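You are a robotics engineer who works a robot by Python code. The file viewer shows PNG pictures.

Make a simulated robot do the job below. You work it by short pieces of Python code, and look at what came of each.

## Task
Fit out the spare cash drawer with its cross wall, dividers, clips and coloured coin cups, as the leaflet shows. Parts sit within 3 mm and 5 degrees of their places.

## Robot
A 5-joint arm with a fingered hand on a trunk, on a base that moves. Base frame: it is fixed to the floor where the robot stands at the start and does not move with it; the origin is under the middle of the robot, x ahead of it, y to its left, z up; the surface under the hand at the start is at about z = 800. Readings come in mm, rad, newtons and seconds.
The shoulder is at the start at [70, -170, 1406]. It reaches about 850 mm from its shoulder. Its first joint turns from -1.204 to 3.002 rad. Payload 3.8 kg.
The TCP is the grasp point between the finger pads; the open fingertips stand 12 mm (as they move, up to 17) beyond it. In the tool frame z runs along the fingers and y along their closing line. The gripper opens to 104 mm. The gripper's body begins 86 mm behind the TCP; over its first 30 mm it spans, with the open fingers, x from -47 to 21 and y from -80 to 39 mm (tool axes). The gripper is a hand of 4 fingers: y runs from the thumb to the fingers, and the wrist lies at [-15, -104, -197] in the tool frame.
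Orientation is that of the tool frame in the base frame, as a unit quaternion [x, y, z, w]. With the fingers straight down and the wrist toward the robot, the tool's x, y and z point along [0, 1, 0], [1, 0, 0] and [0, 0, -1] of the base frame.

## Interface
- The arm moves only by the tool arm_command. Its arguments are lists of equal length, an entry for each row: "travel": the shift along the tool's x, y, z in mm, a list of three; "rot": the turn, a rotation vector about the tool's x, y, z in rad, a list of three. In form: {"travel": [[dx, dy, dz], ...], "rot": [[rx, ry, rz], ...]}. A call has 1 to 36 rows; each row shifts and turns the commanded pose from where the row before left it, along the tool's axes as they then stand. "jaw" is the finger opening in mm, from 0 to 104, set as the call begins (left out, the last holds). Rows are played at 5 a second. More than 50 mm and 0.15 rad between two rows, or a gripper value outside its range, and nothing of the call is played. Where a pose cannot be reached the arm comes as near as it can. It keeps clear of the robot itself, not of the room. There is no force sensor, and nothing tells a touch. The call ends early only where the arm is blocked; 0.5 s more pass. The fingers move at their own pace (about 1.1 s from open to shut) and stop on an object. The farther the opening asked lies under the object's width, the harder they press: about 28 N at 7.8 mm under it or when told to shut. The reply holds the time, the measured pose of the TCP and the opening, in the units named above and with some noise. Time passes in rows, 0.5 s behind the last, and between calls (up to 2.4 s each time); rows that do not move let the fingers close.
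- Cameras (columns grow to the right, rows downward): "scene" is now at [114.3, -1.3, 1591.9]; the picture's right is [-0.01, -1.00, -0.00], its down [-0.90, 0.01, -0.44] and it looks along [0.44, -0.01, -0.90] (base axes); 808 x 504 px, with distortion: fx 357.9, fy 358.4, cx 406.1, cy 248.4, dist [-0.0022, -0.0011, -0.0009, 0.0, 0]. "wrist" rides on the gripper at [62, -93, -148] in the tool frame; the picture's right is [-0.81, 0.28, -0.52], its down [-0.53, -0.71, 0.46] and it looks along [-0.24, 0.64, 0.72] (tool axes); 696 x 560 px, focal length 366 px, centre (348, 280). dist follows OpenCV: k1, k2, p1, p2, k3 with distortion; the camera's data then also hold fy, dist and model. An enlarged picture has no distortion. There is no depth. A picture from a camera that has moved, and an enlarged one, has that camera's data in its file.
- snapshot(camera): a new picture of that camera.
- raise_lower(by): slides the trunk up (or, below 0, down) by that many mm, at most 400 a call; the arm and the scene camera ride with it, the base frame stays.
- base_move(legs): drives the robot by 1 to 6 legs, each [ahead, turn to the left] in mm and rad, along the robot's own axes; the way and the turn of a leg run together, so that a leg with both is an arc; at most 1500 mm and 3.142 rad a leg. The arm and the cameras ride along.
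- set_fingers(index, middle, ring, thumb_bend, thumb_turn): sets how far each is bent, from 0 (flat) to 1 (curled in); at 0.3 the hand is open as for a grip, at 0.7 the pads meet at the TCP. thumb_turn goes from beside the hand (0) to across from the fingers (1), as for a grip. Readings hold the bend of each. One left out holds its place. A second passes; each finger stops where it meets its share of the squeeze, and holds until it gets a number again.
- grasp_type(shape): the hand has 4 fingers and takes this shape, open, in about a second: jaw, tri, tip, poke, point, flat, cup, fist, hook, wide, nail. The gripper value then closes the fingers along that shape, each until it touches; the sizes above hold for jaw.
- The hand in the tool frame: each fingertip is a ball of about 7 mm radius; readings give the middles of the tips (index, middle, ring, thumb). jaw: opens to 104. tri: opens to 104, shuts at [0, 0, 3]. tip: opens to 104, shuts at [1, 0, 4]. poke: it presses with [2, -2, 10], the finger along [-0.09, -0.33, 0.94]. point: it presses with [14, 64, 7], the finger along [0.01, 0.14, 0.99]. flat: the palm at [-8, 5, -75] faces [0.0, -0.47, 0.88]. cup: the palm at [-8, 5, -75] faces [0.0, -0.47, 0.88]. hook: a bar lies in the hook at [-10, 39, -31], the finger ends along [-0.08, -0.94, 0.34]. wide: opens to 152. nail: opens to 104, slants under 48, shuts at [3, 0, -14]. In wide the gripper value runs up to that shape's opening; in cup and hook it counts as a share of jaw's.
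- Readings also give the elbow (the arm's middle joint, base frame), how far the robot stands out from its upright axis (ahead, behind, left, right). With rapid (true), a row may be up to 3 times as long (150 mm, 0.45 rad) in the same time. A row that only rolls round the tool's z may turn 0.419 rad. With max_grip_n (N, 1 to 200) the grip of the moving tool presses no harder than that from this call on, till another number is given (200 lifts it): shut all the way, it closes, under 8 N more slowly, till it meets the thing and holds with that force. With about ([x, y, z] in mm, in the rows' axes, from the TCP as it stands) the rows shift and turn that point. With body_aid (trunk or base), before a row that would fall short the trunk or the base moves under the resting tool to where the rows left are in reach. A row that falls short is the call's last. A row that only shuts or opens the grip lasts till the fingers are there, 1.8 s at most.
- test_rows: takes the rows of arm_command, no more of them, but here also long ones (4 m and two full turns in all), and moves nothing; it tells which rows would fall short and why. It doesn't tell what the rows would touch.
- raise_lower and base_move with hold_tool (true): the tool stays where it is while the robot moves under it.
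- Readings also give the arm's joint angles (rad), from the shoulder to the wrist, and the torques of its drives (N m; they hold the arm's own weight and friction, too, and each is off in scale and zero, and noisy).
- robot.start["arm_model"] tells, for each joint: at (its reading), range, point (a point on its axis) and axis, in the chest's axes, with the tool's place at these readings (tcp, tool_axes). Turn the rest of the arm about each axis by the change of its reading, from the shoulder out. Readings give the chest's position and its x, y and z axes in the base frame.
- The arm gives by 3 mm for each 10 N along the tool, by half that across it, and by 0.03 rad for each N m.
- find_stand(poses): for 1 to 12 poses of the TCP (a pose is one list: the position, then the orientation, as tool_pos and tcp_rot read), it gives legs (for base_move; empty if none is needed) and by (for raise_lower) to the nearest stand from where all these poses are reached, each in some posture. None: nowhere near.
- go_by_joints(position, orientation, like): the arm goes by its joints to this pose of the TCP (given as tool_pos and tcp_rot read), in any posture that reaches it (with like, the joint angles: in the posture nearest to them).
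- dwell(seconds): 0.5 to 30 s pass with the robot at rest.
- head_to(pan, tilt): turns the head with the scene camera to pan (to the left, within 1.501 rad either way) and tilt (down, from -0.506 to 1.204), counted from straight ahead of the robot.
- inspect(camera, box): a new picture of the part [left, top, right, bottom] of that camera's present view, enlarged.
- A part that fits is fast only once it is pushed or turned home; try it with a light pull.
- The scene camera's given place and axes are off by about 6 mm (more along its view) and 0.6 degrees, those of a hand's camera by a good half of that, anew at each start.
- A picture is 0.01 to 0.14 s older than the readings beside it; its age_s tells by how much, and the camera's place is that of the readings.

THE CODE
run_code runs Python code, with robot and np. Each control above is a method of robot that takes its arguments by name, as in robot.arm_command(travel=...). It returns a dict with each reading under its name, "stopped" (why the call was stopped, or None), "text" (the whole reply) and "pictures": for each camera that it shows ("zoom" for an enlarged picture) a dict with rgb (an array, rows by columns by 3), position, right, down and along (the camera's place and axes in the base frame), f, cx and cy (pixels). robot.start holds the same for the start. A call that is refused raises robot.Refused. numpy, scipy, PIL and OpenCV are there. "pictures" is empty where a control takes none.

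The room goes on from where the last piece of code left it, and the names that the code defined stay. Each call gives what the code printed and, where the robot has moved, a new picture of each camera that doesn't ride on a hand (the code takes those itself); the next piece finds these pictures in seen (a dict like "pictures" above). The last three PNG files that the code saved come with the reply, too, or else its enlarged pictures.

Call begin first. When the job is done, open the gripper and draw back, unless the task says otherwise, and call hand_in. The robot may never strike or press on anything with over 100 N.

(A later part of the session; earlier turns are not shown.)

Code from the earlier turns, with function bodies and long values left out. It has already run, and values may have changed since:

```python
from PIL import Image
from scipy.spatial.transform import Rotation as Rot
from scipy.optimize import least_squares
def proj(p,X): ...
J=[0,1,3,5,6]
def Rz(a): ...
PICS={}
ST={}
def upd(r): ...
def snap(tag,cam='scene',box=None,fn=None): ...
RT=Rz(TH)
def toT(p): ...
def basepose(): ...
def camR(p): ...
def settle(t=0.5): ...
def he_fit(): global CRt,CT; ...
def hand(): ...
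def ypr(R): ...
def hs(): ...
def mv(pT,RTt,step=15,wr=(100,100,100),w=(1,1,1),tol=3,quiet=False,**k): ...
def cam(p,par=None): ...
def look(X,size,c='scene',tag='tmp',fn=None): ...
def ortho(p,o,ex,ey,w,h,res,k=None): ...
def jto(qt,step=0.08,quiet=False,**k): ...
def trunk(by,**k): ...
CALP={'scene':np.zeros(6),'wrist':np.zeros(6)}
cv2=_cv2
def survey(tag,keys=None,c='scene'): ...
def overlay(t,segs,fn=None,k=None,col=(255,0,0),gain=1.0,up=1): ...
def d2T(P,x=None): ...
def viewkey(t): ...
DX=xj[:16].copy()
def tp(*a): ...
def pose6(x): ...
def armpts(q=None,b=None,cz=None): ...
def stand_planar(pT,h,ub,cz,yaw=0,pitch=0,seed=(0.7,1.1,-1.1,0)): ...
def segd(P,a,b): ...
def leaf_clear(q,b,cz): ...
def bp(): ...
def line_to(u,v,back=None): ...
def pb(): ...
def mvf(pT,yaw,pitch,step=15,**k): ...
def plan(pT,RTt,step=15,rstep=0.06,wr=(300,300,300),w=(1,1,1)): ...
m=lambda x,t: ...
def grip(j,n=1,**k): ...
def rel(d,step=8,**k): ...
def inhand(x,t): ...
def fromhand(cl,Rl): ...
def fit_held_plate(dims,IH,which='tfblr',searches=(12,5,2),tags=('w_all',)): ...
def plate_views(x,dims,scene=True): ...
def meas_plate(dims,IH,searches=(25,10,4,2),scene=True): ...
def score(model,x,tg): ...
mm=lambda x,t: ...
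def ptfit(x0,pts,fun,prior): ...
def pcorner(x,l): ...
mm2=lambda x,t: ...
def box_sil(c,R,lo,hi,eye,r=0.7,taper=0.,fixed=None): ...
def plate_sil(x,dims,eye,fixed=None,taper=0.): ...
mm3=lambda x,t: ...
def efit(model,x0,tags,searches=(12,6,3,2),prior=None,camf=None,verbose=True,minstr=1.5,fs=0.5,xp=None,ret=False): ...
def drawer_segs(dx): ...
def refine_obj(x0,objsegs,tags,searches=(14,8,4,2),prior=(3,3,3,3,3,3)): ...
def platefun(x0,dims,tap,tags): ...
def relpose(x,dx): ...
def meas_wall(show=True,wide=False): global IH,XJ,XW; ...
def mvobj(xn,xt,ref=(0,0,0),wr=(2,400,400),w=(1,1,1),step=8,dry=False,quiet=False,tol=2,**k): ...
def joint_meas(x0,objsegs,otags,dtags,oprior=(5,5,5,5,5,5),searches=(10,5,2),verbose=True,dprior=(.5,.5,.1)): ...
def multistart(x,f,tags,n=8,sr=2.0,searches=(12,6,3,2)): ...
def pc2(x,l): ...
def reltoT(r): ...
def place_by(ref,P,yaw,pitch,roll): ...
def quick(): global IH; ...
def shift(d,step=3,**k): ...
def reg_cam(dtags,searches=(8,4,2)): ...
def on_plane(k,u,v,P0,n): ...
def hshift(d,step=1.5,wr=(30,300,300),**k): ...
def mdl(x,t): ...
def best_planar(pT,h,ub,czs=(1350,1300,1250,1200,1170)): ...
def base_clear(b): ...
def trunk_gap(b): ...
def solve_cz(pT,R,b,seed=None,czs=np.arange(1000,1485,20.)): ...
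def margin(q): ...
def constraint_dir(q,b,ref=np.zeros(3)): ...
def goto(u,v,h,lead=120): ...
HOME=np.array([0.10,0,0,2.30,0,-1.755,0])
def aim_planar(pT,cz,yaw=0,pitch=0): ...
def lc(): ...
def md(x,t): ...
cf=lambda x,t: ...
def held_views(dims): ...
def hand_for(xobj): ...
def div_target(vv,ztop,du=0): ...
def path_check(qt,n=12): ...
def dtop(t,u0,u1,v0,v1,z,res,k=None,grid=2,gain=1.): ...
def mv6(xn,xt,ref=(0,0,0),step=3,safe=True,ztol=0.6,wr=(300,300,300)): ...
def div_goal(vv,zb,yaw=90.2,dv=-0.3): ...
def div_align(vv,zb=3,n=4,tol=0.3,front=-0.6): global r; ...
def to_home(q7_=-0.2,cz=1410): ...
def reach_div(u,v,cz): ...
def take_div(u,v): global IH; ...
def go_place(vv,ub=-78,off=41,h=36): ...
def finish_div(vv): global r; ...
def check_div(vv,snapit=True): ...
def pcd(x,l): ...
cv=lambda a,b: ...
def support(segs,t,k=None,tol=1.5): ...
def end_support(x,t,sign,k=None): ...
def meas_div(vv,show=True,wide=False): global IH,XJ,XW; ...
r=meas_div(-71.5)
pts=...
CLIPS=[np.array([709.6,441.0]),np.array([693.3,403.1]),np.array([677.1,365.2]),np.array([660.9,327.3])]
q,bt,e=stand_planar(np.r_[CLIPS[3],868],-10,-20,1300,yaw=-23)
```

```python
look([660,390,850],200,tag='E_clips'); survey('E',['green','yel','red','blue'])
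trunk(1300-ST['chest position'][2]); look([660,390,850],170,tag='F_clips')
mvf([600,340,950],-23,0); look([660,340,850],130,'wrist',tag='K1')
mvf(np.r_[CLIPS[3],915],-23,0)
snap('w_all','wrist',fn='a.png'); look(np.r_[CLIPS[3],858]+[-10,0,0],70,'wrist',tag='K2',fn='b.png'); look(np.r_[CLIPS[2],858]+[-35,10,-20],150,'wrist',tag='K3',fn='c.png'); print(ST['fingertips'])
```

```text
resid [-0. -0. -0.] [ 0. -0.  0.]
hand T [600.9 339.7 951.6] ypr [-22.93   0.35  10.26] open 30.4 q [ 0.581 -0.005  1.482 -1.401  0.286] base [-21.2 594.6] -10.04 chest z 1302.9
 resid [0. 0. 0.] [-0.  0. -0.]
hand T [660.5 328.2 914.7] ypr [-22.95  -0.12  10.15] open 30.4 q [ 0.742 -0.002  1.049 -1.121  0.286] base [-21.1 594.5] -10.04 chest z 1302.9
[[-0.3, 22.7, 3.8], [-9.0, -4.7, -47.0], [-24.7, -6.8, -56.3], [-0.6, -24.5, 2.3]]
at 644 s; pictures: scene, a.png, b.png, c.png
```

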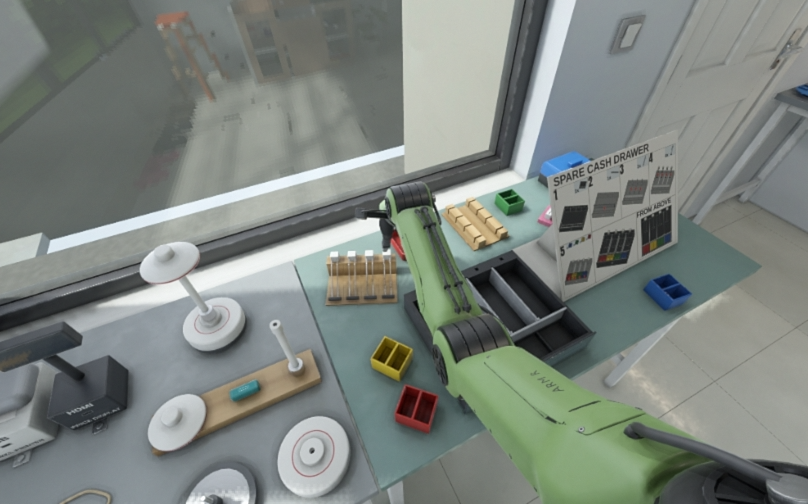

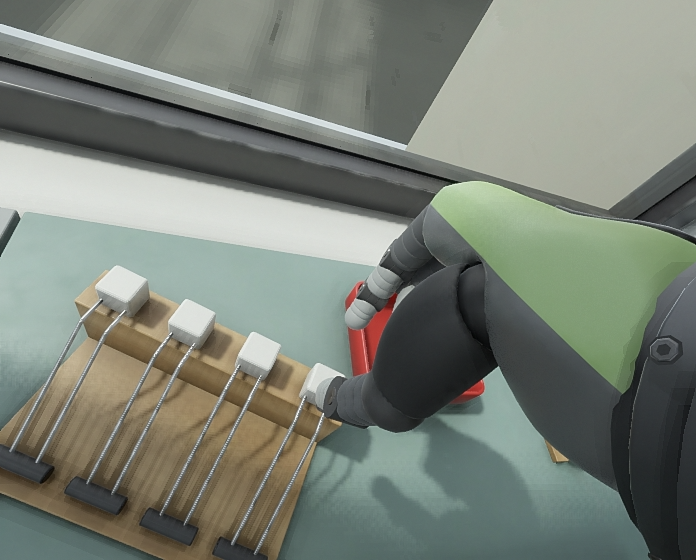

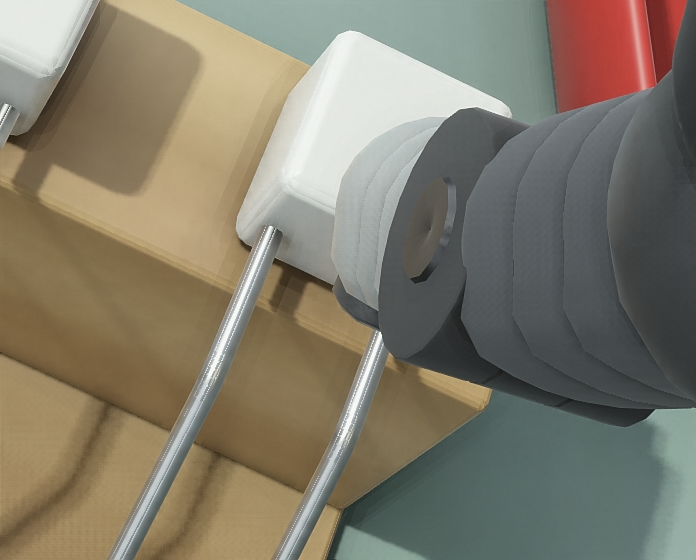

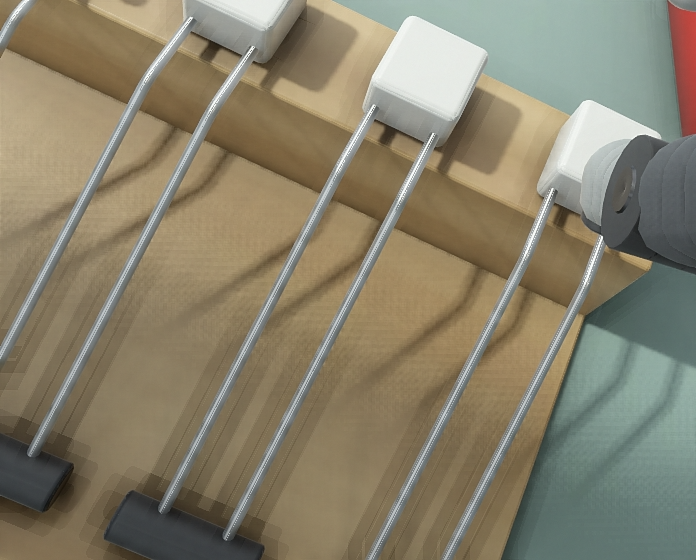

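```python
def cyl_sil(A,B,r,eye):
    t=(B-A)/np.linalg.norm(B-A); e=eye-(A+B)/2; e-=t*(e@t); n=np.cross(t,e); n/=np.linalg.norm(n)
    return [(A+n*r,B+n*r,0),(A-n*r,B-n*r,0)]
# clip frame: origin at the head's top middle, x to the back, z up
CN=['dx','dy','dz','wy','z1','xb','zb','xr','zr','rw','rr','lr']
CD=np.array([19,19.5,20,7,-12,-27,-4,-85,-65,1.2,4.5,16.])
def clip_sil(x,cd,eye,fixed=None,parts='cwr'):
    c,R=pose6(x); dx,dy,dz,wy,z1,xb,zb,xr,zr,rw,rr,lr=cd[:12]; P=lambda *a:c+R@np.array(a,float)
    out,used=box_sil(c,R,[-dx/2,-dy/2,-dz],[dx/2,dy/2,0],eye,1.5,0,fixed)
    if 'c' not in parts: out=[]
    if 'w' in parts:
        for s in(1,-1):
            out+=cyl_sil(P(-dx/2,s*wy,z1),P(xb,s*wy,zb),rw,eye)+cyl_sil(P(xb,s*wy,zb),P(xr,s*wy,zr),rw,eye)
    if 'r' in parts: out+=cyl_sil(P(xr,lr,zr),P(xr,-lr,zr),rr,eye)
    return out,used
ct=['v0_4','A_clips','B_clips','C_clips','D_clips','E_clips','F_clips','K1','K2','K3']
x0=np.r_[CD,872,np.array([[c[0],c[1],-23] for c in CLIPS]).ravel(),np.zeros(6)]
EYE={t:cam(PICS[t])['position'] for t in ct}
def cpose(x,i): return np.r_[x[13+3*i:15+3*i],x[12],x[15+3*i],0,0]
FX={(t,i):clip_sil(cpose(x0,i),CD,EYE[t])[1] for t in ct for i in range(4)}
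def mc(parts):
    return lambda x,t:sum([clip_sil(cpose(x,i),x,EYE[t],FX[t,i],parts)[0] for i in range(4)],[])
cf=lambda x,t:cam(PICS[t],CALP['wrist']+np.r_[x[25:28] if t=='K1' else x[28:31],0,0,0]) if t[0]=='K' else cam(PICS[t])
pr=[2,2,2,1,4,5,5,4,4,.1,.5,.01,2]+[2,2,2]*4+[1]*6
x=efit(mc('cr'),x0,ct,searches=(10,5,3),prior=pr,camf=cf); print(x.round(1))
Image.fromarray(np.hstack([overlay(t,mc('cwr')(x,t),k=cf(x,t)) for t in('K1','K3')])).save('a.png'); overlay('v0_4',mc('cwr')(x,'v0_4'),'b.png'); xc=x
```

```text
pts 1691 median px 0.34 inl 0.8
[ 17.8  19.8  19.6   7.  -12.  -27.   -4.  -87.  -64.9   1.2   5.5  16.  873.2 712.1 442.  -24.4 694.7 403.7 -24.2 677.1 365.5 -24.4 659.9 326.8 -24.4  -1.
   0.6   0.    0.2  -0.1  -2.3]
at 644 s; pictures: a.png, b.png
```

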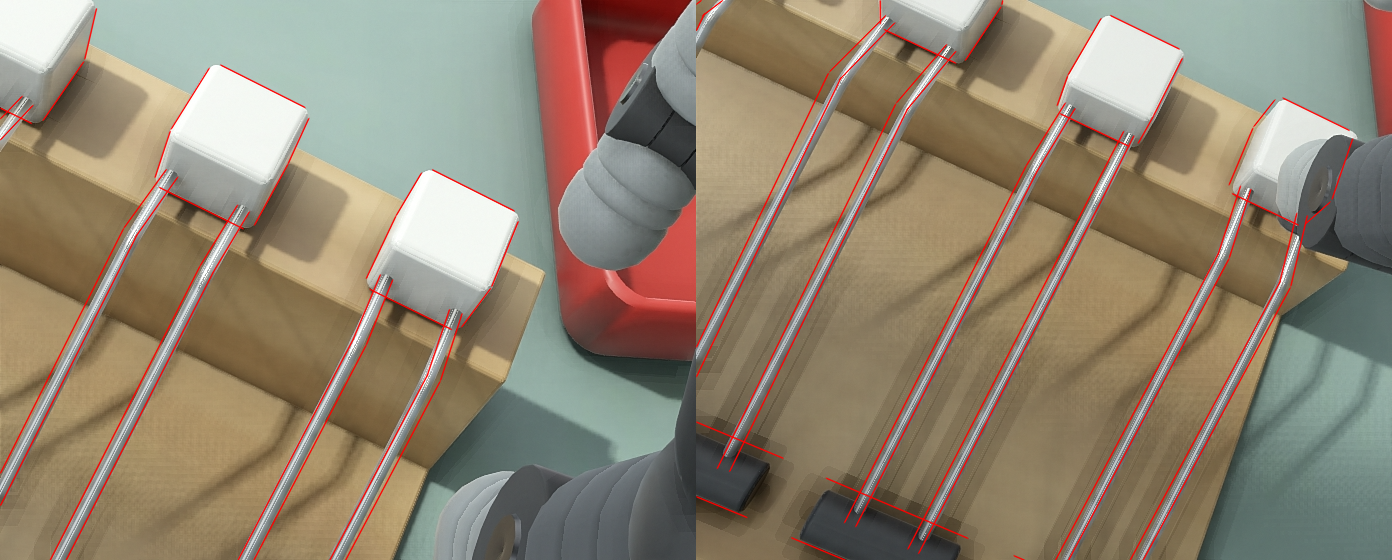

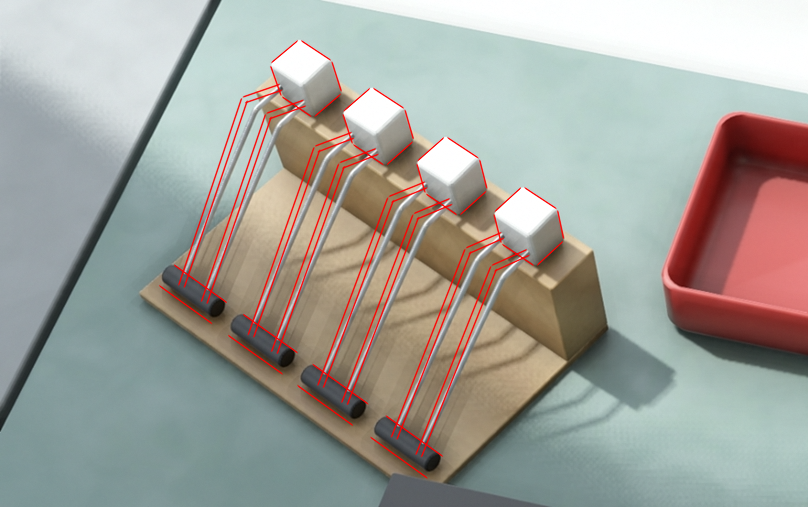

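```python
def cyl_sil(A,B,r,eye,bright=0):
    t=(B-A)/np.linalg.norm(B-A); e=eye-(A+B)/2; e-=t*(e@t); n=np.cross(t,e); n/=np.linalg.norm(n)
    return [(A+n*r,B+n*r,-bright),(A-n*r,B-n*r,bright)]
def clip_sil(x,cd,eye,fixed=None,parts='cwr'):
    c,R=pose6(x); dx,dy,dz,wy,z1,xb,zb,xr,zr,rw,rr,lr=cd[:12]; P=lambda *a:c+R@np.array(a,float)
    out,used=box_sil(c,R,[-dx/2,-dy/2,-dz],[dx/2,dy/2,0],eye,1.5,0,fixed)
    if 'c' not in parts: out=[]
    if 'w' in parts:
        for s in(1,-1):
            out+=cyl_sil(P(-dx/2,s*wy,z1),P(xb,s*wy,zb),rw,eye)+cyl_sil(P(xb,s*wy,zb),P(xr,s*wy,zr),rw,eye)
    if 'r' in parts: out+=cyl_sil(P(xr,lr,zr),P(xr,-lr,zr),rr,eye,-1)
    return out,used
x=xc.copy(); x[[4,5,6,7,8,10]]=[-13,-26,-10,-86,-65,4.2]
x=efit(mc('cwr'),x,ct,searches=(4,3,2),prior=[2,2,2,1,4,5,5,4,4,.1,.5,.01,2]+[2,2,2]*4+[1]*6,camf=cf); print(dict(zip(CN,x[:12].round(1).tolist())),x[12:].round(1))
Image.fromarray(np.hstack([overlay(t,mc('cwr')(x,t),k=cf(x,t)) for t in('K1','K3')])).save('a.png'); overlay('v0_4',mc('cwr')(x,'v0_4'),'b.png'); xc=x
```

```text
pts 6631 median px 0.33 inl 0.75
{'dx': 17.7, 'dy': 19.8, 'dz': 19.7, 'wy': 7.0, 'z1': -12.4, 'xb': -21.4, 'zb': -10.7, 'xr': -86.4, 'zr': -64.0, 'rw': 0.1, 'rr': 4.4, 'lr': 16.0} [873.9 711.4 441.8 -24.4 694.1 403.6 -24.3 676.5 365.3 -24.3 659.3 326.6 -24.3  -0.4   0.8  -1.3   0.1   0.4  -1.4]
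at 644 s; pictures: a.png, b.png
```

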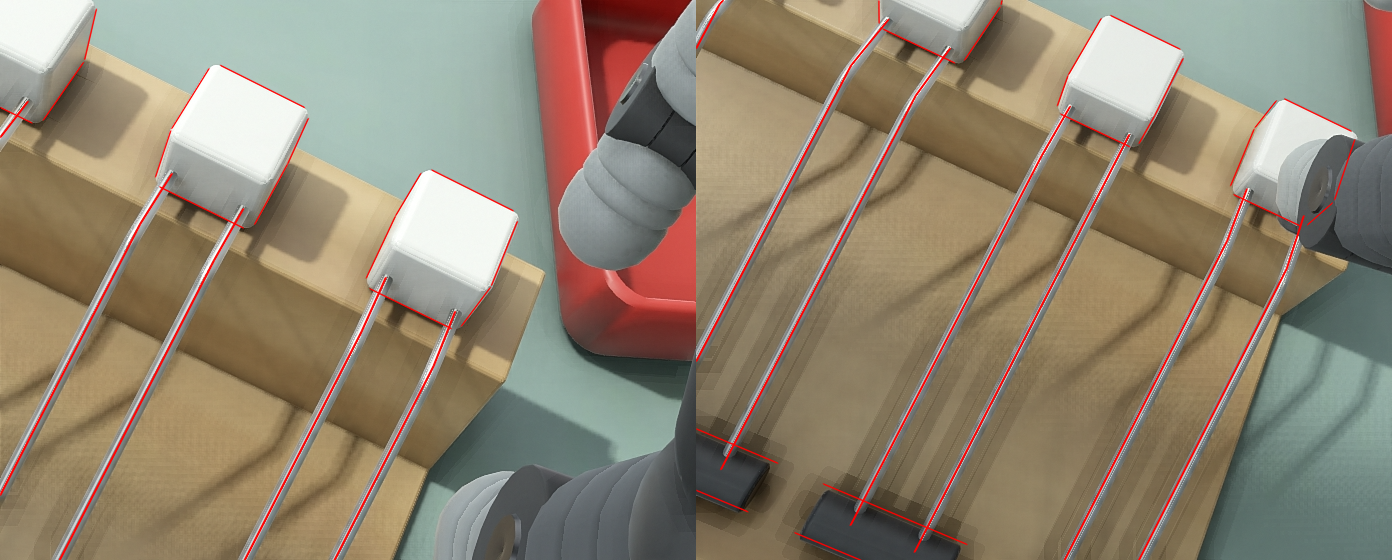

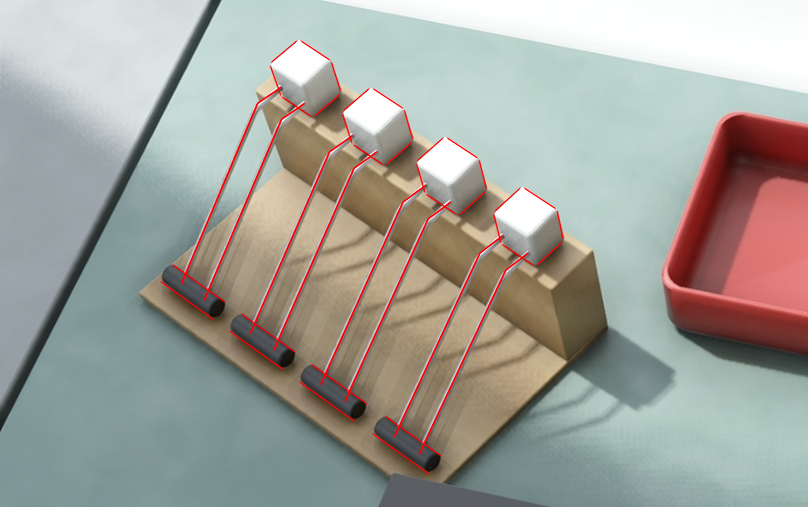

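```python
CD=xc[:12].copy(); CD[9]=1.1; CPOSE=[cpose(xc,i) for i in range(4)]; he_fit()
def hand_jit(jit,w=None):
    "true hand pose from the wrist camera's fitted jitter"
    w=w or PICS['w_all']; Rc=camR(w); o=np.array(w['position'])+Rc@jit[:3]; Rc=Rc@Rot.from_rotvec(jit[3:6]).as_matrix()
    R=Rc@CRt.T; return toT(o-R@CT),RT.T@R
def reg_clips(idx):
    snap('w_all','wrist'); tg=['w_all']
    for i in idx:
        if look(CPOSE[i][:3]+[-8,4,-10],70,'wrist',tag='k%d'%i) is not None: tg.append('k%d'%i)
    if look(np.mean([CPOSE[i][:3] for i in idx],0)+[-75,35,-60],150,'wrist',tag='kr') is not None: tg.append('kr')
    eye=cam(PICS['w_all'])['position']; segs=sum([clip_sil(CPOSE[i],CD,eye,None,'cr')[0] for i in idx],[])
    cf=lambda x,t:cam(PICS[t],CALP['wrist']+x)
    j=efit(lambda x,t:segs,np.zeros(6),tg,searches=(14,7,3,2),prior=[.7]*3+[.001]*3,camf=cf)
    return j,segs,cf
def grip_pose(i,dz=-2.8):
    return CPOSE[i][:3]+[0,0,dz]
def go_true(pT,yaw,pitch,j,step=5):
    p,R=hand_jit(j); pn,Rn=hand(); mvf(np.array(pT)+(pn-p),yaw,pitch,step=step,quiet=True)
j,segs,cf=reg_clips([0,1,2,3]); print(j,hand_jit(j)[0],hand()[0])
go_true(grip_pose(3)+[0,-0.4,14],-24.3,0,j)
j,segs,cf=reg_clips([0,1,2,3]); p,R=hand_jit(j); print(j,p,ypr(R))
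def tips_in(x,p,R,idx=(0,3)):
    c,Rc=pose6(x); return [(Rc.T@(p+R@np.array(ST['fingertips'][i])-c)).round(1) for i in idx]
print('tips in clip frame',tips_in(CPOSE[3],p,R))
overlay('k3',segs,'a.png',k=cf(j,'k3')); look(CPOSE[3][:3],100,tag='t',fn='b.png')
```

```text
pts 943 median px 0.57 inl 0.74
[-0.435  0.017 -0.026 -0.002 -0.    -0.   ] [660.432 328.979 914.102] [660.726 328.534 914.407]
pts 953 median px 0.59 inl 0.8
[ 0.486 -0.508  0.206 -0.001 -0.    -0.001] [659.695 326.048 884.808] [-24.223  -0.142  10.964]
tips in clip frame [array([23.3,  0.1,  7.2]), array([-23.9,  -0.5,   8.5])]
at 646 s; pictures: scene, a.png, b.png
```

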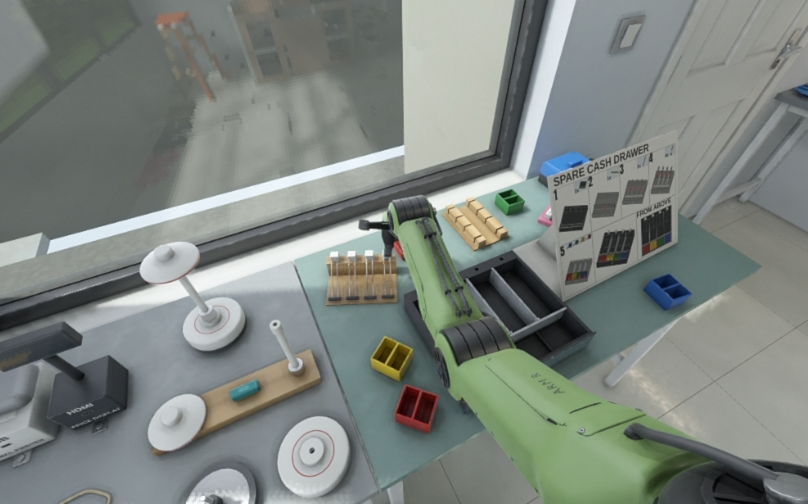

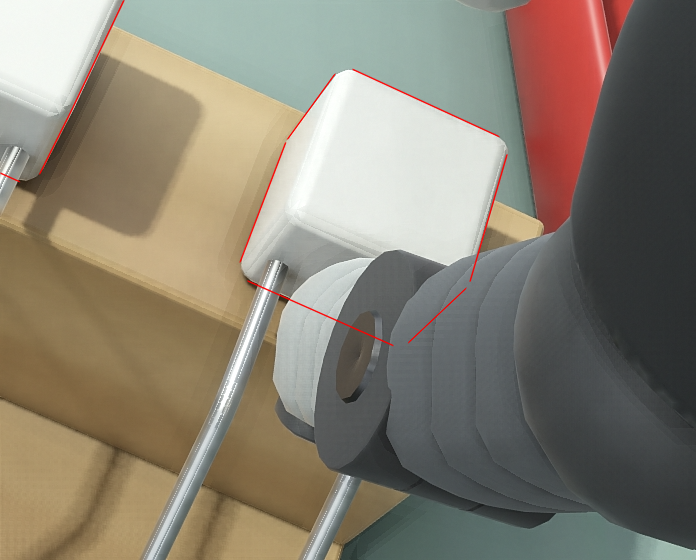

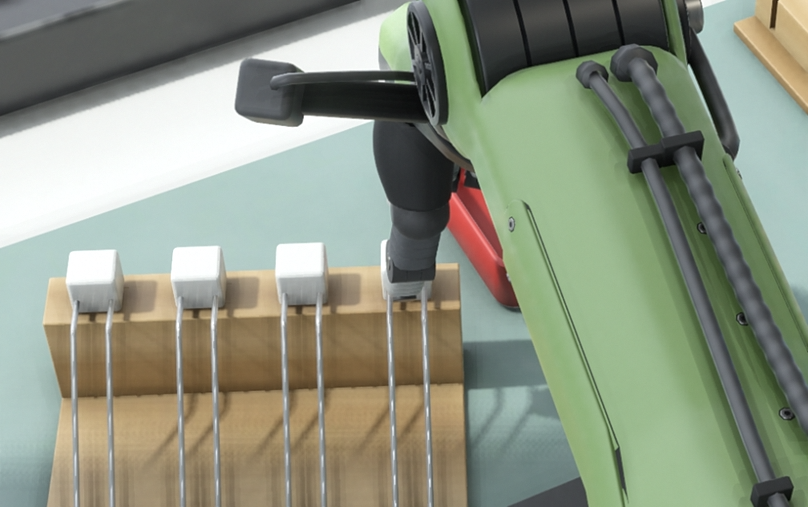

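```python
go_true(grip_pose(3,-2.5)+[0,-0.3,0],-24.3,0,j,step=3)
j,segs,cf=reg_clips([0,1,2,3]); p,R=hand_jit(j); print('tips',tips_in(CPOSE[3],p,R))
grip(0,max_grip_n=10)
j,segs,cf=reg_clips([0,1,2]); p,R=hand_jit(j); print('tips',tips_in(CPOSE[3],p,R))
look(CPOSE[3][:3]+[-8,4,-10],70,'wrist',tag='k3'); eye=cam(PICS['k3'])['position']
overlay('k3',clip_sil(CPOSE[3],CD,eye)[0],'a.png',k=cf(j,'k3')); look(CPOSE[3][:3],100,tag='t',fn='b.png')
```

```text
pts 983 median px 0.48 inl 0.78
tips [array([22.5, -0.5, -6.3]), array([-24.7,  -1. ,  -5. ])]
open 12.2 [0.64, 0.99, 1.0, 0.65, 1.0] [[0.3, 13.6, 4.5], [-8.4, -2.6, -56.7], [-25.5, -5.6, -64.3], [-0.2, -13.8, 2.6]]
pts 724 median px 0.41 inl 0.78
tips [array([13.3,  0.1, -6.8]), array([-14.1,  -0.7,  -4.9])]
at 650 s; pictures: scene, a.png, b.png
```

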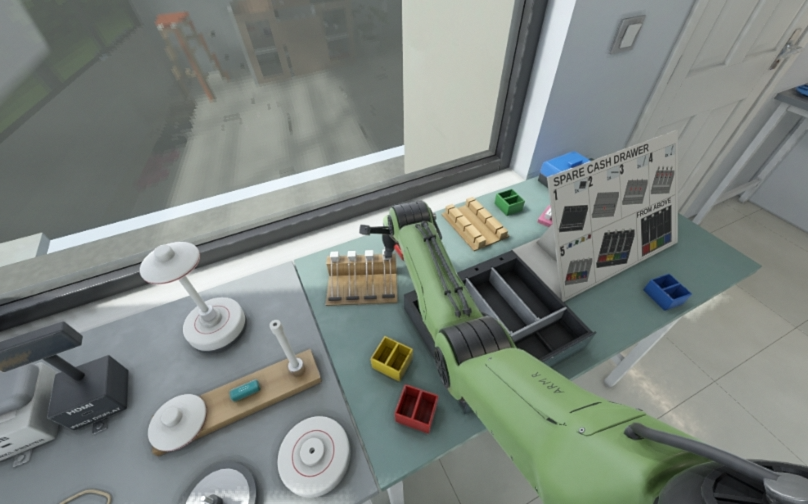

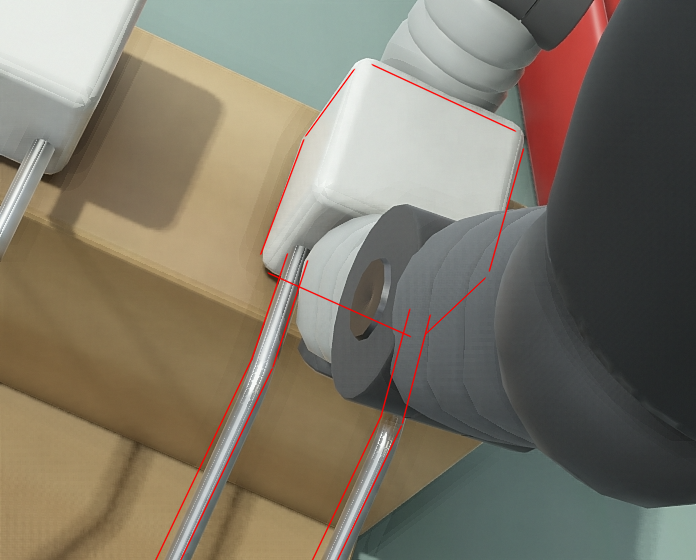

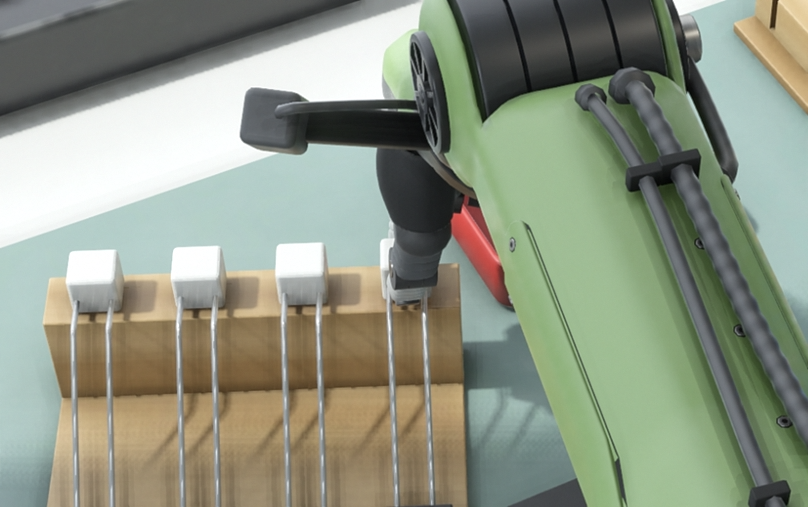

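```python
snap('w_all','wrist'); p,R=hand_jit(j); c,Rc=pose6(CPOSE[3]); IH=(R.T@(c-p),R.T@Rc)
hshift([0,0,8],step=1.5)
x=fromhand(*IH); look(x[:3]+[-8,4,-15],70,'wrist',tag='k'); overlay('k',clip_sil(x,CD,cam(PICS['k'])['position'])[0],'a.png'); print(ST['fingertips'])
hshift([0,0,24],step=2.5)
x=fromhand(*IH); look(x[:3]+[-8,4,-20],70,'wrist',tag='k'); overlay('k',clip_sil(x,CD,cam(PICS['k'])['position'])[0],'b.png'); look(x[:3]+[-20,8,-30],100,tag='t'); overlay('t',clip_sil(x,CD,cam(PICS['t'])['position'])[0],'c.png'); print(ST['fingertips'])
```

```text
[[0.3, 13.6, 4.5], [-8.0, -1.7, -58.6], [-24.6, -4.2, -66.6], [-0.2, -13.8, 2.6]]
[[0.7, 12.8, 4.0], [-8.0, -1.7, -58.6], [-24.6, -4.2, -66.6], [1.1, -14.5, 2.5]]
at 655 s; pictures: scene, a.png, b.png, c.png
```

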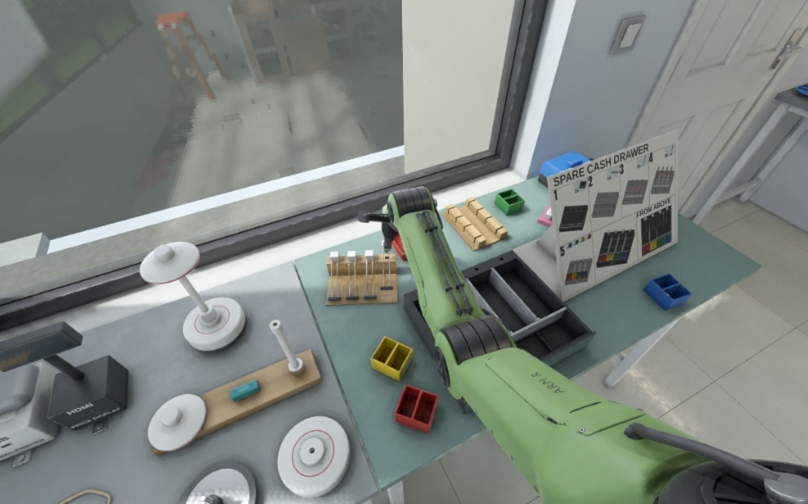

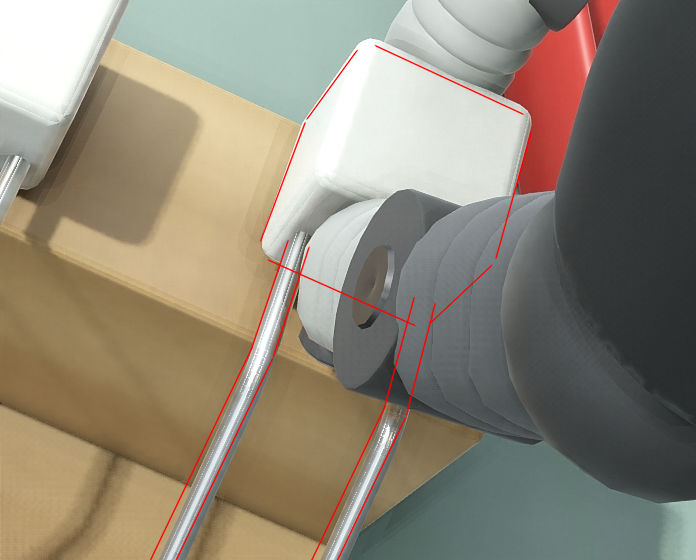

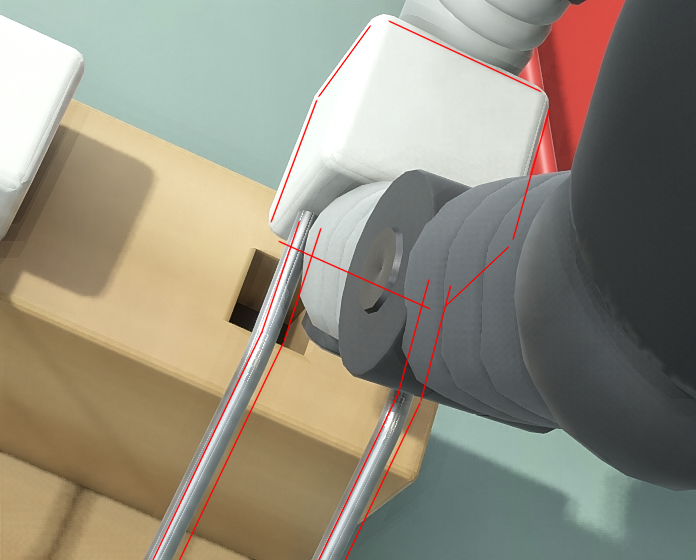

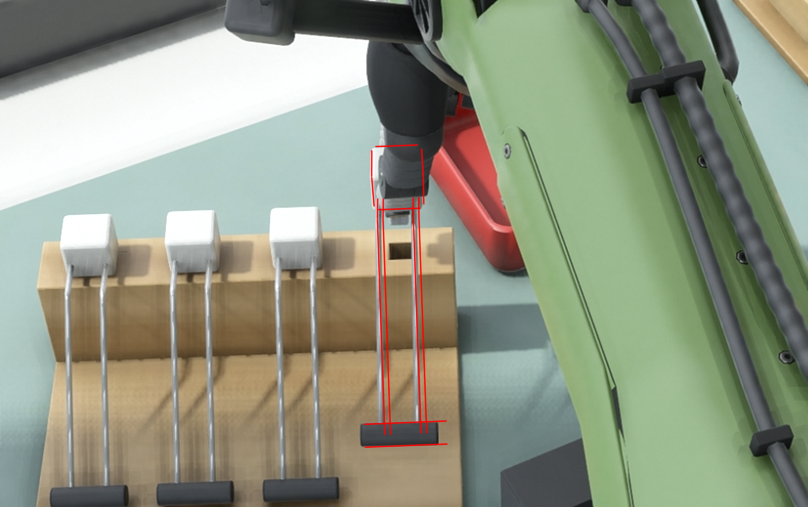

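```python
def ltop(t,x,u0,u1,v0,v1,z,res,k=None,grid=2,gain=1.):
    c,R=pose6(x); out=ortho(PICS[t],c+R@[u1,v1,z],-R[:,1],-R[:,0],v1-v0,u1-u0,res,k); out=np.clip(out*float(gain),0,255).astype(np.uint8)
    for u in np.arange(np.ceil(u0/grid)*grid,u1,grid):
        y=int(round((u1-u)/res)); cv2.line(out,(0,y),(8,y),(255,0,0),1); cv2.putText(out,'%d'%u,(10,y+4),0,0.35,(255,0,0),1)
    for v in np.arange(np.ceil(v0/grid)*grid,v1,grid):
        x_=int(round((v1-v)/res)); cv2.line(out,(x_,0),(x_,8),(255,0,0),1); cv2.putText(out,'%d'%v,(x_-10,20),0,0.35,(255,0,0),1)
    return out
j,segs,cf=reg_clips([0,1,2]); look(CPOSE[3][:3]+[0,0,-20],70,'wrist',tag='kh')
Image.fromarray(np.hstack([ltop('kh',CPOSE[3],-14,14,-14,14,-19.7,0.05,cf(j,'kh')),ltop('t',CPOSE[3],-14,14,-14,14,-19.7,0.05)])).save('a.png')
hshift([0,0,60],step=6); trunk(30)
p,R=hand(); b=basepose(); mv(p-Rz(b[2])[:,0]*60+[0,0,130],R,step=10)
upd(robot.head_to(pan=-0.3,tilt=0.55)); settle()
x=fromhand(*IH); look(x[:3]+[-20,8,-30],100,tag='t'); im=overlay('t',[],up=2); Image.fromarray(im[200:900,500:1200]).save('b.png'); print(ST['fingertips'])
```

```text
pts 720 median px 0.54 inl 0.75
 resid [0. 0. 0.] [-0.05  0.01 -0.03]
hand T [ 599.1  335.3 1122.6] ypr [-24.51   0.07  10.7 ] open 14.2 q [ 0.81   0.007  1.627 -1.772  0.312] base [-19.8 595.2] -10.04 chest z 1329.6
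[[0.1, 12.5, 4.4], [-8.0, -1.7, -58.6], [-24.6, -4.2, -66.6], [2.1, -13.5, 3.1]]
at 665 s; pictures: scene, a.png, b.png
```

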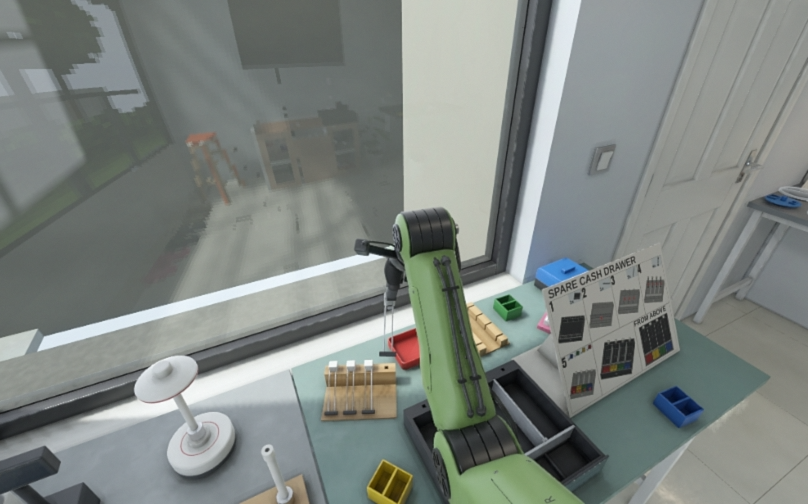

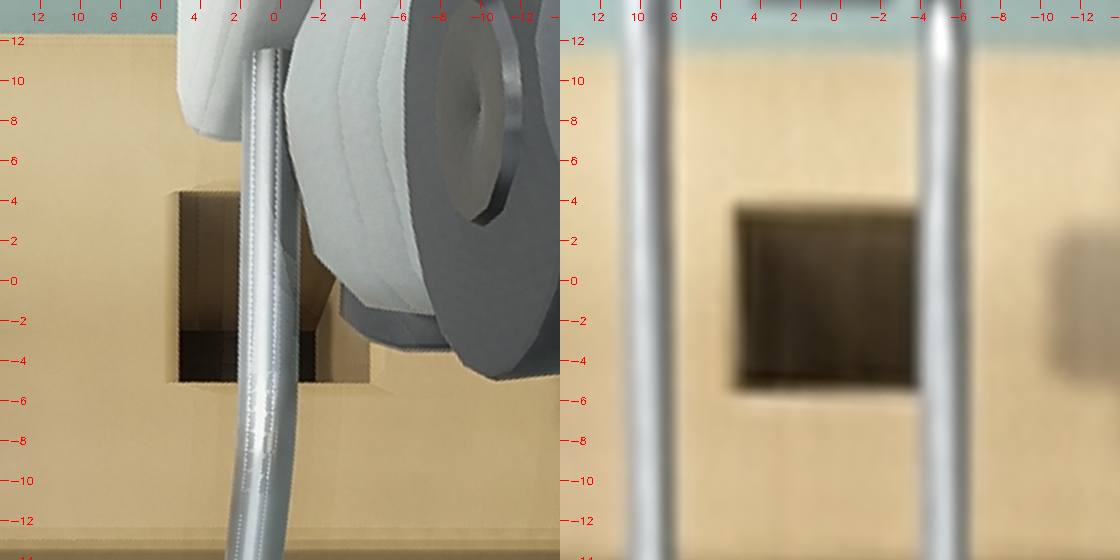

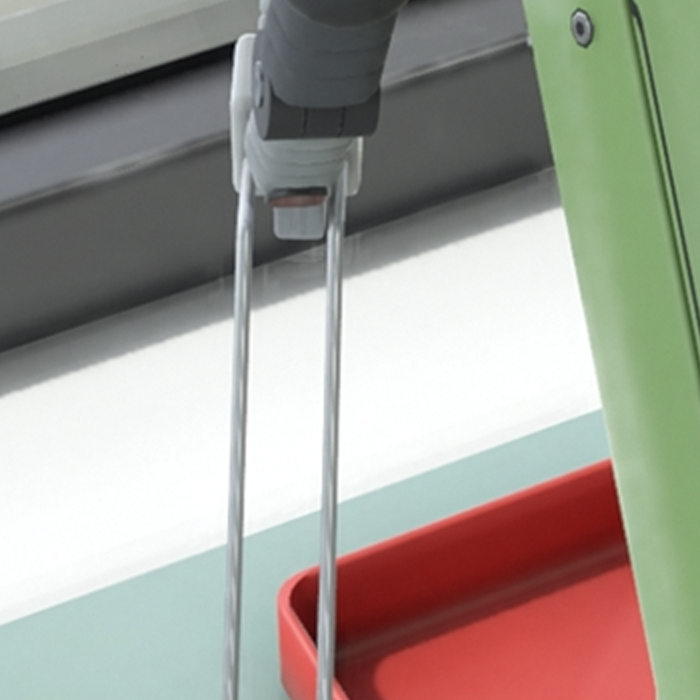

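```python
PEG=np.array([7.6,12.])
def cap_sil(Cc,ax,r,eye):
    e=eye-Cc; e/=np.linalg.norm(e); n=np.cross(ax,e); n/=np.linalg.norm(n); m=np.cross(n,ax)
    s=-np.sign(ax@e)*np.sign(m@e); an=np.linspace(0.35,np.pi-0.35,4); Q=[Cc+r*(n*np.cos(a)+s*m*np.sin(a))*1.02 for a in an]
    return [(Q[i],Q[i+1],0) for i in range(3)]
def clip_segs(x,eye,fx,parts,cd=None,peg=None):
    cd=CD if cd is None else cd; peg=PEG if peg is None else peg
    out=clip_sil(x,cd,eye,fx[0],parts)[0]; c,R=pose6(x)
    if 'e' in parts:
        for s in(1,-1): out+=cap_sil(c+R@[cd[7],s*cd[11],cd[8]],R[:,1]*s,cd[10],eye)
    if 'p' in parts:
        out+=box_sil(c,R,[-peg[0]/2,-peg[0]/2,-cd[2]-peg[1]],[peg[0]/2,peg[0]/2,-cd[2]-3],eye,0.6,0,fx[1])[0]
    return out
def clip_fx(x,eye):
    c,R=pose6(x); k2=box_sil(c,R,[-4,-4,-32],[4,4,-20],eye,0.6)[1]
    return (clip_sil(x,CD,eye)[1],[k for k in k2 if not(k[0]!=2 and k[2]==1)])
def clip_views(x):
    c,R=pose6(x); snap('w_all','wrist'); ot=[]
    for nm,P,cm,s in(('w_H',[-6,0,-12],'wrist',60),('w_W',[-50,0,-35],'wrist',90),('w_Ro',[-84,0,-62],'wrist',70),('s_H',[-25,0,-35],'scene',100)):
        if look(c+R@np.array(P,float),s,cm,tag=nm) is not None: ot.append(nm)
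    return ot
def clipfun(x0,tags,wparts='cwre',sparts='cwrep'):
    EYE={t:cam(PICS[t])['position'] for t in tags}; FX={t:clip_fx(x0,EYE[t]) for t in tags}
    return lambda x,t,cd=None,peg=None:clip_segs(x,EYE[t],FX[t],wparts if PICS[t]['cam']=='wrist' else sparts,cd,peg)
def clip_coarse(x,ot,n=5):
    wt=[t for t in ot if t[0]=='w']
    f=clipfun(x,wt,'cre'); x,k=multistart(x,f,wt,n=n,sr=2.0,searches=(40,20,10,4))
    return refine_obj(x,clipfun(x,wt),wt,searches=(4,2))
x=fromhand(*IH); ot=clip_views(x); x,n=clip_coarse(x,ot); print(x,n)
f=clipfun(x,ot); cf=lambda y,t:cam(PICS[t],CALP['wrist']+np.r_[y[6:9],0,0,0]) if t[0]=='w' else cam(PICS[t])
y0=np.r_[x,0,0,0,PEG,CD]
y=efit(lambda y,t:f(y[:6],t,y[11:],y[9:11]),y0,ot,searches=(5,3,2),prior=[3]*6+[.7]*3+[.5,2]+[.02,.02,.02,.1,.5,1,.5,.02,.02,.1,.1,1],camf=cf); print(y.round(2))
Image.fromarray(np.hstack([overlay(t,f(y[:6],t,y[11:],y[9:11]),k=cf(y,t)) for t in('w_H','w_Ro')])).save('a.png'); Image.fromarray(overlay('s_H',f(y[:6],'s_H',y[11:],y[9:11]),up=2)[200:900,500:1200]).save('b.png')
```

```text
[ 599.41   337.419 1126.908  -27.199    0.628    0.483] 632
pts 1208 median px 0.23 inl 0.87
[ 600.09  336.66 1125.67  -26.96    1.47    0.75    0.11    0.04   -0.      7.76   12.86   17.66   19.78   19.65    7.02  -12.2   -22.71  -11.32  -86.35
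  -63.96    1.      4.39   14.71]
at 665 s; pictures: a.png, b.png
```

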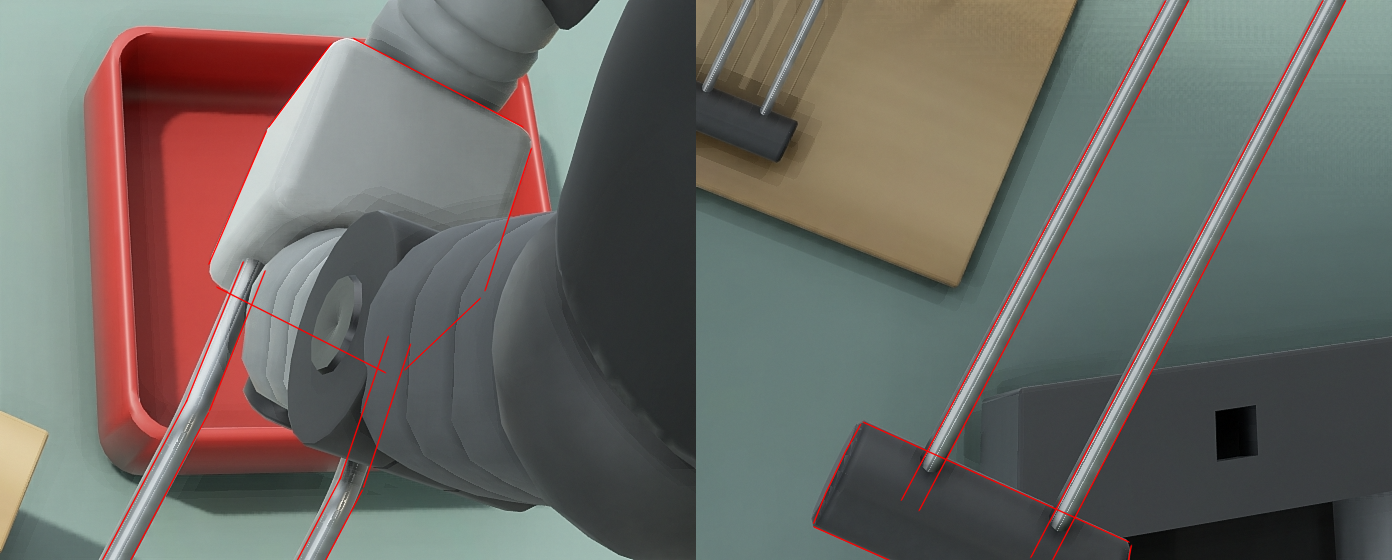

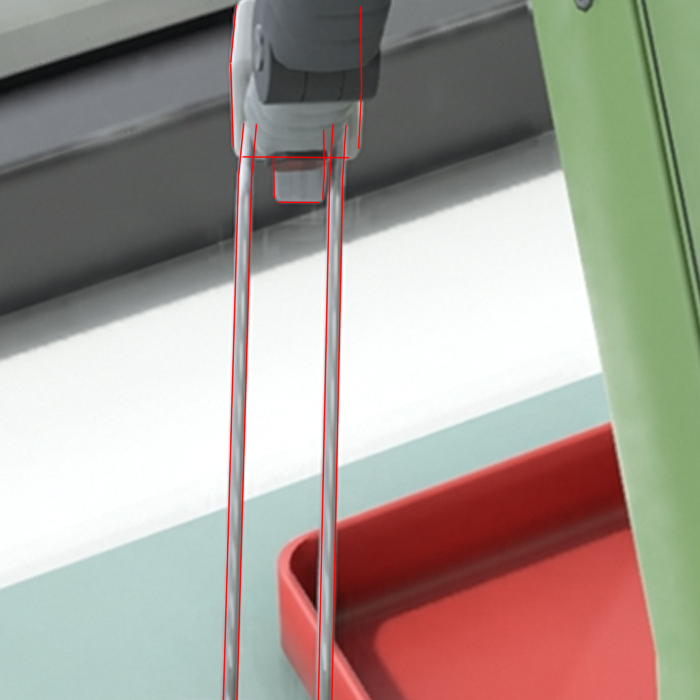

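```python
PEG=y[9:11].copy(); CD=y[11:].copy(); CD[9]=1.05; IH=inhand(y[:6],'w_all')
HU=DX[13]; HV=np.array([1.5,.5,-.5,-1.5])*DX[12]
def stand_for(ph,Rh,ub,cz,h0=0):
    def f(x):
        q=np.array([x[0],0,0,x[1],0,x[2],x[3]]); A_,p,R=armpts(q,np.array([ub,x[4],x[5]]),cz)
        return np.r_[p-ph,300*Rot.from_matrix(R@Rh.T).as_rotvec()]
    s=least_squares(f,[0.5,1.4,-1.2,0,ph[1]+154,np.radians(h0)]); x=s.x
    return np.array([x[0],0,0,x[1],0,x[2],x[3]]),np.array([ub,x[4],x[5]]),np.abs(s.fun).max()
def clip_target(k,gap): return np.r_[d2T([HU,HV[k],CD[2]+gap]),DX[2],0,0]
ph,Rh=hand_for(clip_target(0,0)); q,bt,e=stand_for(ph,Rh,-70,1260); print(q[J],bt[:2],np.degrees(bt[2]),e,leaf_clear(q,bt,1260).round(),base_clear(bt))
def tuck():
    q=np.array(ST['joint angles']); qh=HOME.copy(); qh[6]=q[6]; p,R=hand()
    path_check(qh); jto(qh,step=0.05)
trunk(1410-ST['chest position'][2]); tuck(); print(ST['fingertips'])
upd(robot.base_move(legs=[[-120,0]])); upd(robot.dwell(seconds=0.5))
goto(bt[0],bt[1],np.degrees(bt[2]),lead=100); hs(); print(ST['fingertips'])
upd(robot.head_to(pan=-0.35,tilt=0.85)); settle()
x=fromhand(*IH); ot=clip_views(x); x,n=clip_coarse(x,ot); print(x,n); IH=inhand(x,'w_all'); f=clipfun(x,ot)
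Image.fromarray(np.hstack([overlay(t,f(x,t)) for t in('w_H','w_Ro')])).save('a.png')
```

```text
[ 0.306  0.     1.802 -1.419  0.274] [-70.   290.62] 14.7579679895762 1.1368683772161603e-13 [245. 209. 205. 217. 228. 231.] 118.74272109245948
path: tcp min [ 402.  335. 1072.] max [ 598.  373. 1204.] leaflet gap 301
hand T [ 402.9  373.8 1072.1] ypr [-24.44   1.35  10.9 ] open 12.8 q [ 0.099 -0.002  2.302 -1.754  0.318] base [-20.8 594.6] -10.04 chest z 1410.5
[[-0.3, 13.6, 4.4], [-8.0, -1.7, -58.6], [-24.6, -4.2, -66.6], [-0.2, -13.8, 2.9]]
base [-69.4 290.1] 14.78
hand T [ 407.6  269.3 1072. ] ypr [ 0.36  1.42 10.98] open 11.7 q [ 0.099 -0.002  2.3   -1.752  0.318] base [-69.4 290.1] 14.78 chest z 1411.0
[[0.3, 14.1, 3.8], [-8.0, -1.7, -58.6], [-24.6, -4.2, -66.6], [-0.1, -14.1, 2.9]]
[ 409.332  270.579 1074.461    0.623    4.261    0.235] 535
at 691 s; pictures: scene, a.png
```

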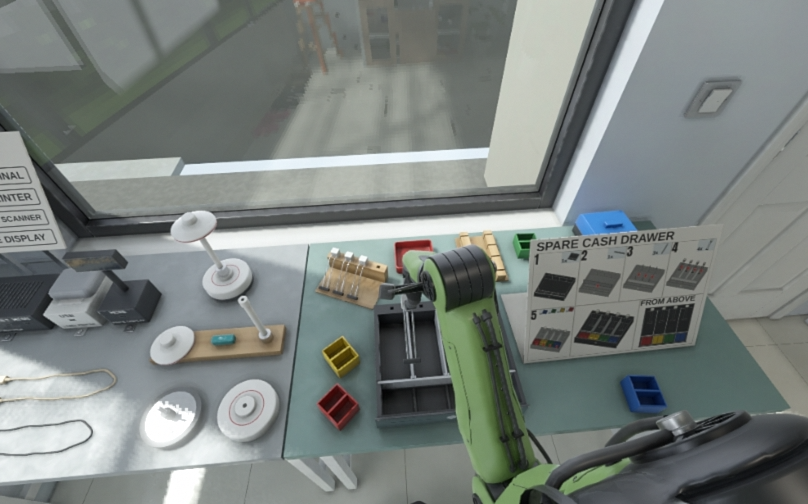

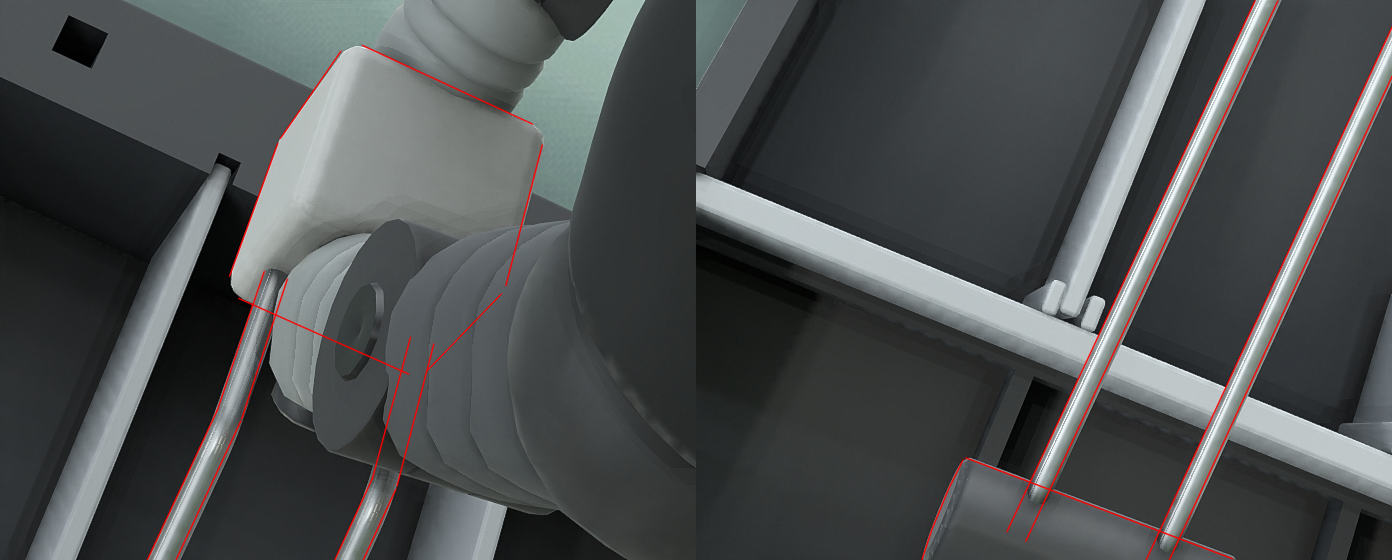

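```python
PB=lambda:np.array([0,0,-CD[2]-PEG[1]])
def meas_clip(k,show=True,coarse=False):
    global IH,XW,XJ,r
    x=fromhand(*IH); ot=clip_views(x); wt=[t for t in ot if t[0]=='w']
    x1,n=refine_obj(x,clipfun(x,wt,'cre'),wt,searches=(12,6,3)); x1,n=refine_obj(x1,clipfun(x1,wt),wt,searches=(4,2))
    if n<420 or coarse:
        x2,n2=clip_coarse(x,ot)
        if n2>n: x1,n=x2,n2
    x=x1; dt=list(ot)+['w_all']
    for nm,P,cm,s in(('w_d1',[172,HV[k]+45,0],'wrist',110),('w_d2',[120,140,0],'wrist',130),('w_d3',[10,140,0],'wrist',120),('s_d1',[150,HV[k]+45,0],'scene',130),('s_d2',[20,120,0],'scene',130)):
        if look(d2T(P),s,cm,tag=nm) is not None: dt.append(nm)
    f=clipfun(x,ot)
    XJ,model,camf=joint_meas(x,f,ot,dt,searches=(6,4,3,2),verbose=False); XW=XJ[:6]
    r=relpose(XW,XJ[12:15]); c,R=pose6(r); e=c+R@PB()-[HU,HV[k],0]
    print('peg tip',e.round(2),'ypr',r[3:].round(2),'gap',(c+R@[0,0,-CD[2]])[2].round(2),'n',n,'jit',XJ[6:9].round(1),'drawer',XJ[12:15].round(2))
    assert n>300,'poor fit'
    p,Rh=hand(); c,R=pose6(XW); cj=cam(PICS['w_all'],CALP['wrist']+XJ[6:12]); IH=inhand(x,'w_all')
    if show:
        a=overlay('w_H',model(XJ,'w_H'),k=camf(XJ,'w_H')); b_=overlay('s_H',model(XJ,'s_H'),k=camf(XJ,'s_H'),up=3); b0=overlay('s_H',[],up=3)
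        uv=(proj(camf(XJ,'s_H'),c+R@[0,0,-25])[0]*3).astype(int); cr=lambda im:cv2.getRectSubPix(im,(400,560),(float(uv[0]),float(uv[1])))
        Image.fromarray(np.hstack([a,cr(b_),cr(b0)])).save('a.png')
    return e
def clip_goal(k,tipz,du=0,dv=0): return reltoT(place_by(PB(),[HU+du,HV[k]+dv,tipz],0,0,0))
x=fromhand(*IH); xt=clip_target(0,60+ST['chest position'][2]-1260)
mvobj(x,xt,step=12,wr=(100,300,300)); trunk(1260-ST['chest position'][2]); e=meas_clip(0,show=False)
mvobj(XW,clip_goal(0,15),ref=PB(),step=4,wr=(60,300,300)); e=meas_clip(0); hs()
```

```text
plan resid [ 0.16 -0.63  0.  ] [1.43 0.04 0.13] q [ 0.366  0.005  1.932 -1.575  0.332]
peg tip [ 0.4   0.39 46.59] ypr [-0.08 -1.6   1.46] gap 59.44 n 578 jit [-0.9  0.1  1. ] drawer [347.45 191.72  -0.15]
 plan resid [ 0.03 -0.13  0.  ] [0.92 0.01 0.03] q [ 0.333  0.005  1.865 -1.502  0.324]
peg tip [-0.74  0.26 15.59] ypr [-0.62 -0.2   0.76] gap 28.45 n 549 jit [-0.6 -0.1 -0.1] drawer [347.34 191.76  -0.17]
hand T [524.  296.3 903.8] ypr [-0.55 -1.17 11.83] open 12.3 q [ 0.333  0.005  1.864 -1.504  0.333] base [-70.7 290.3] 14.78 chest z 1260.9
at 700 s; pictures: scene, a.png
```

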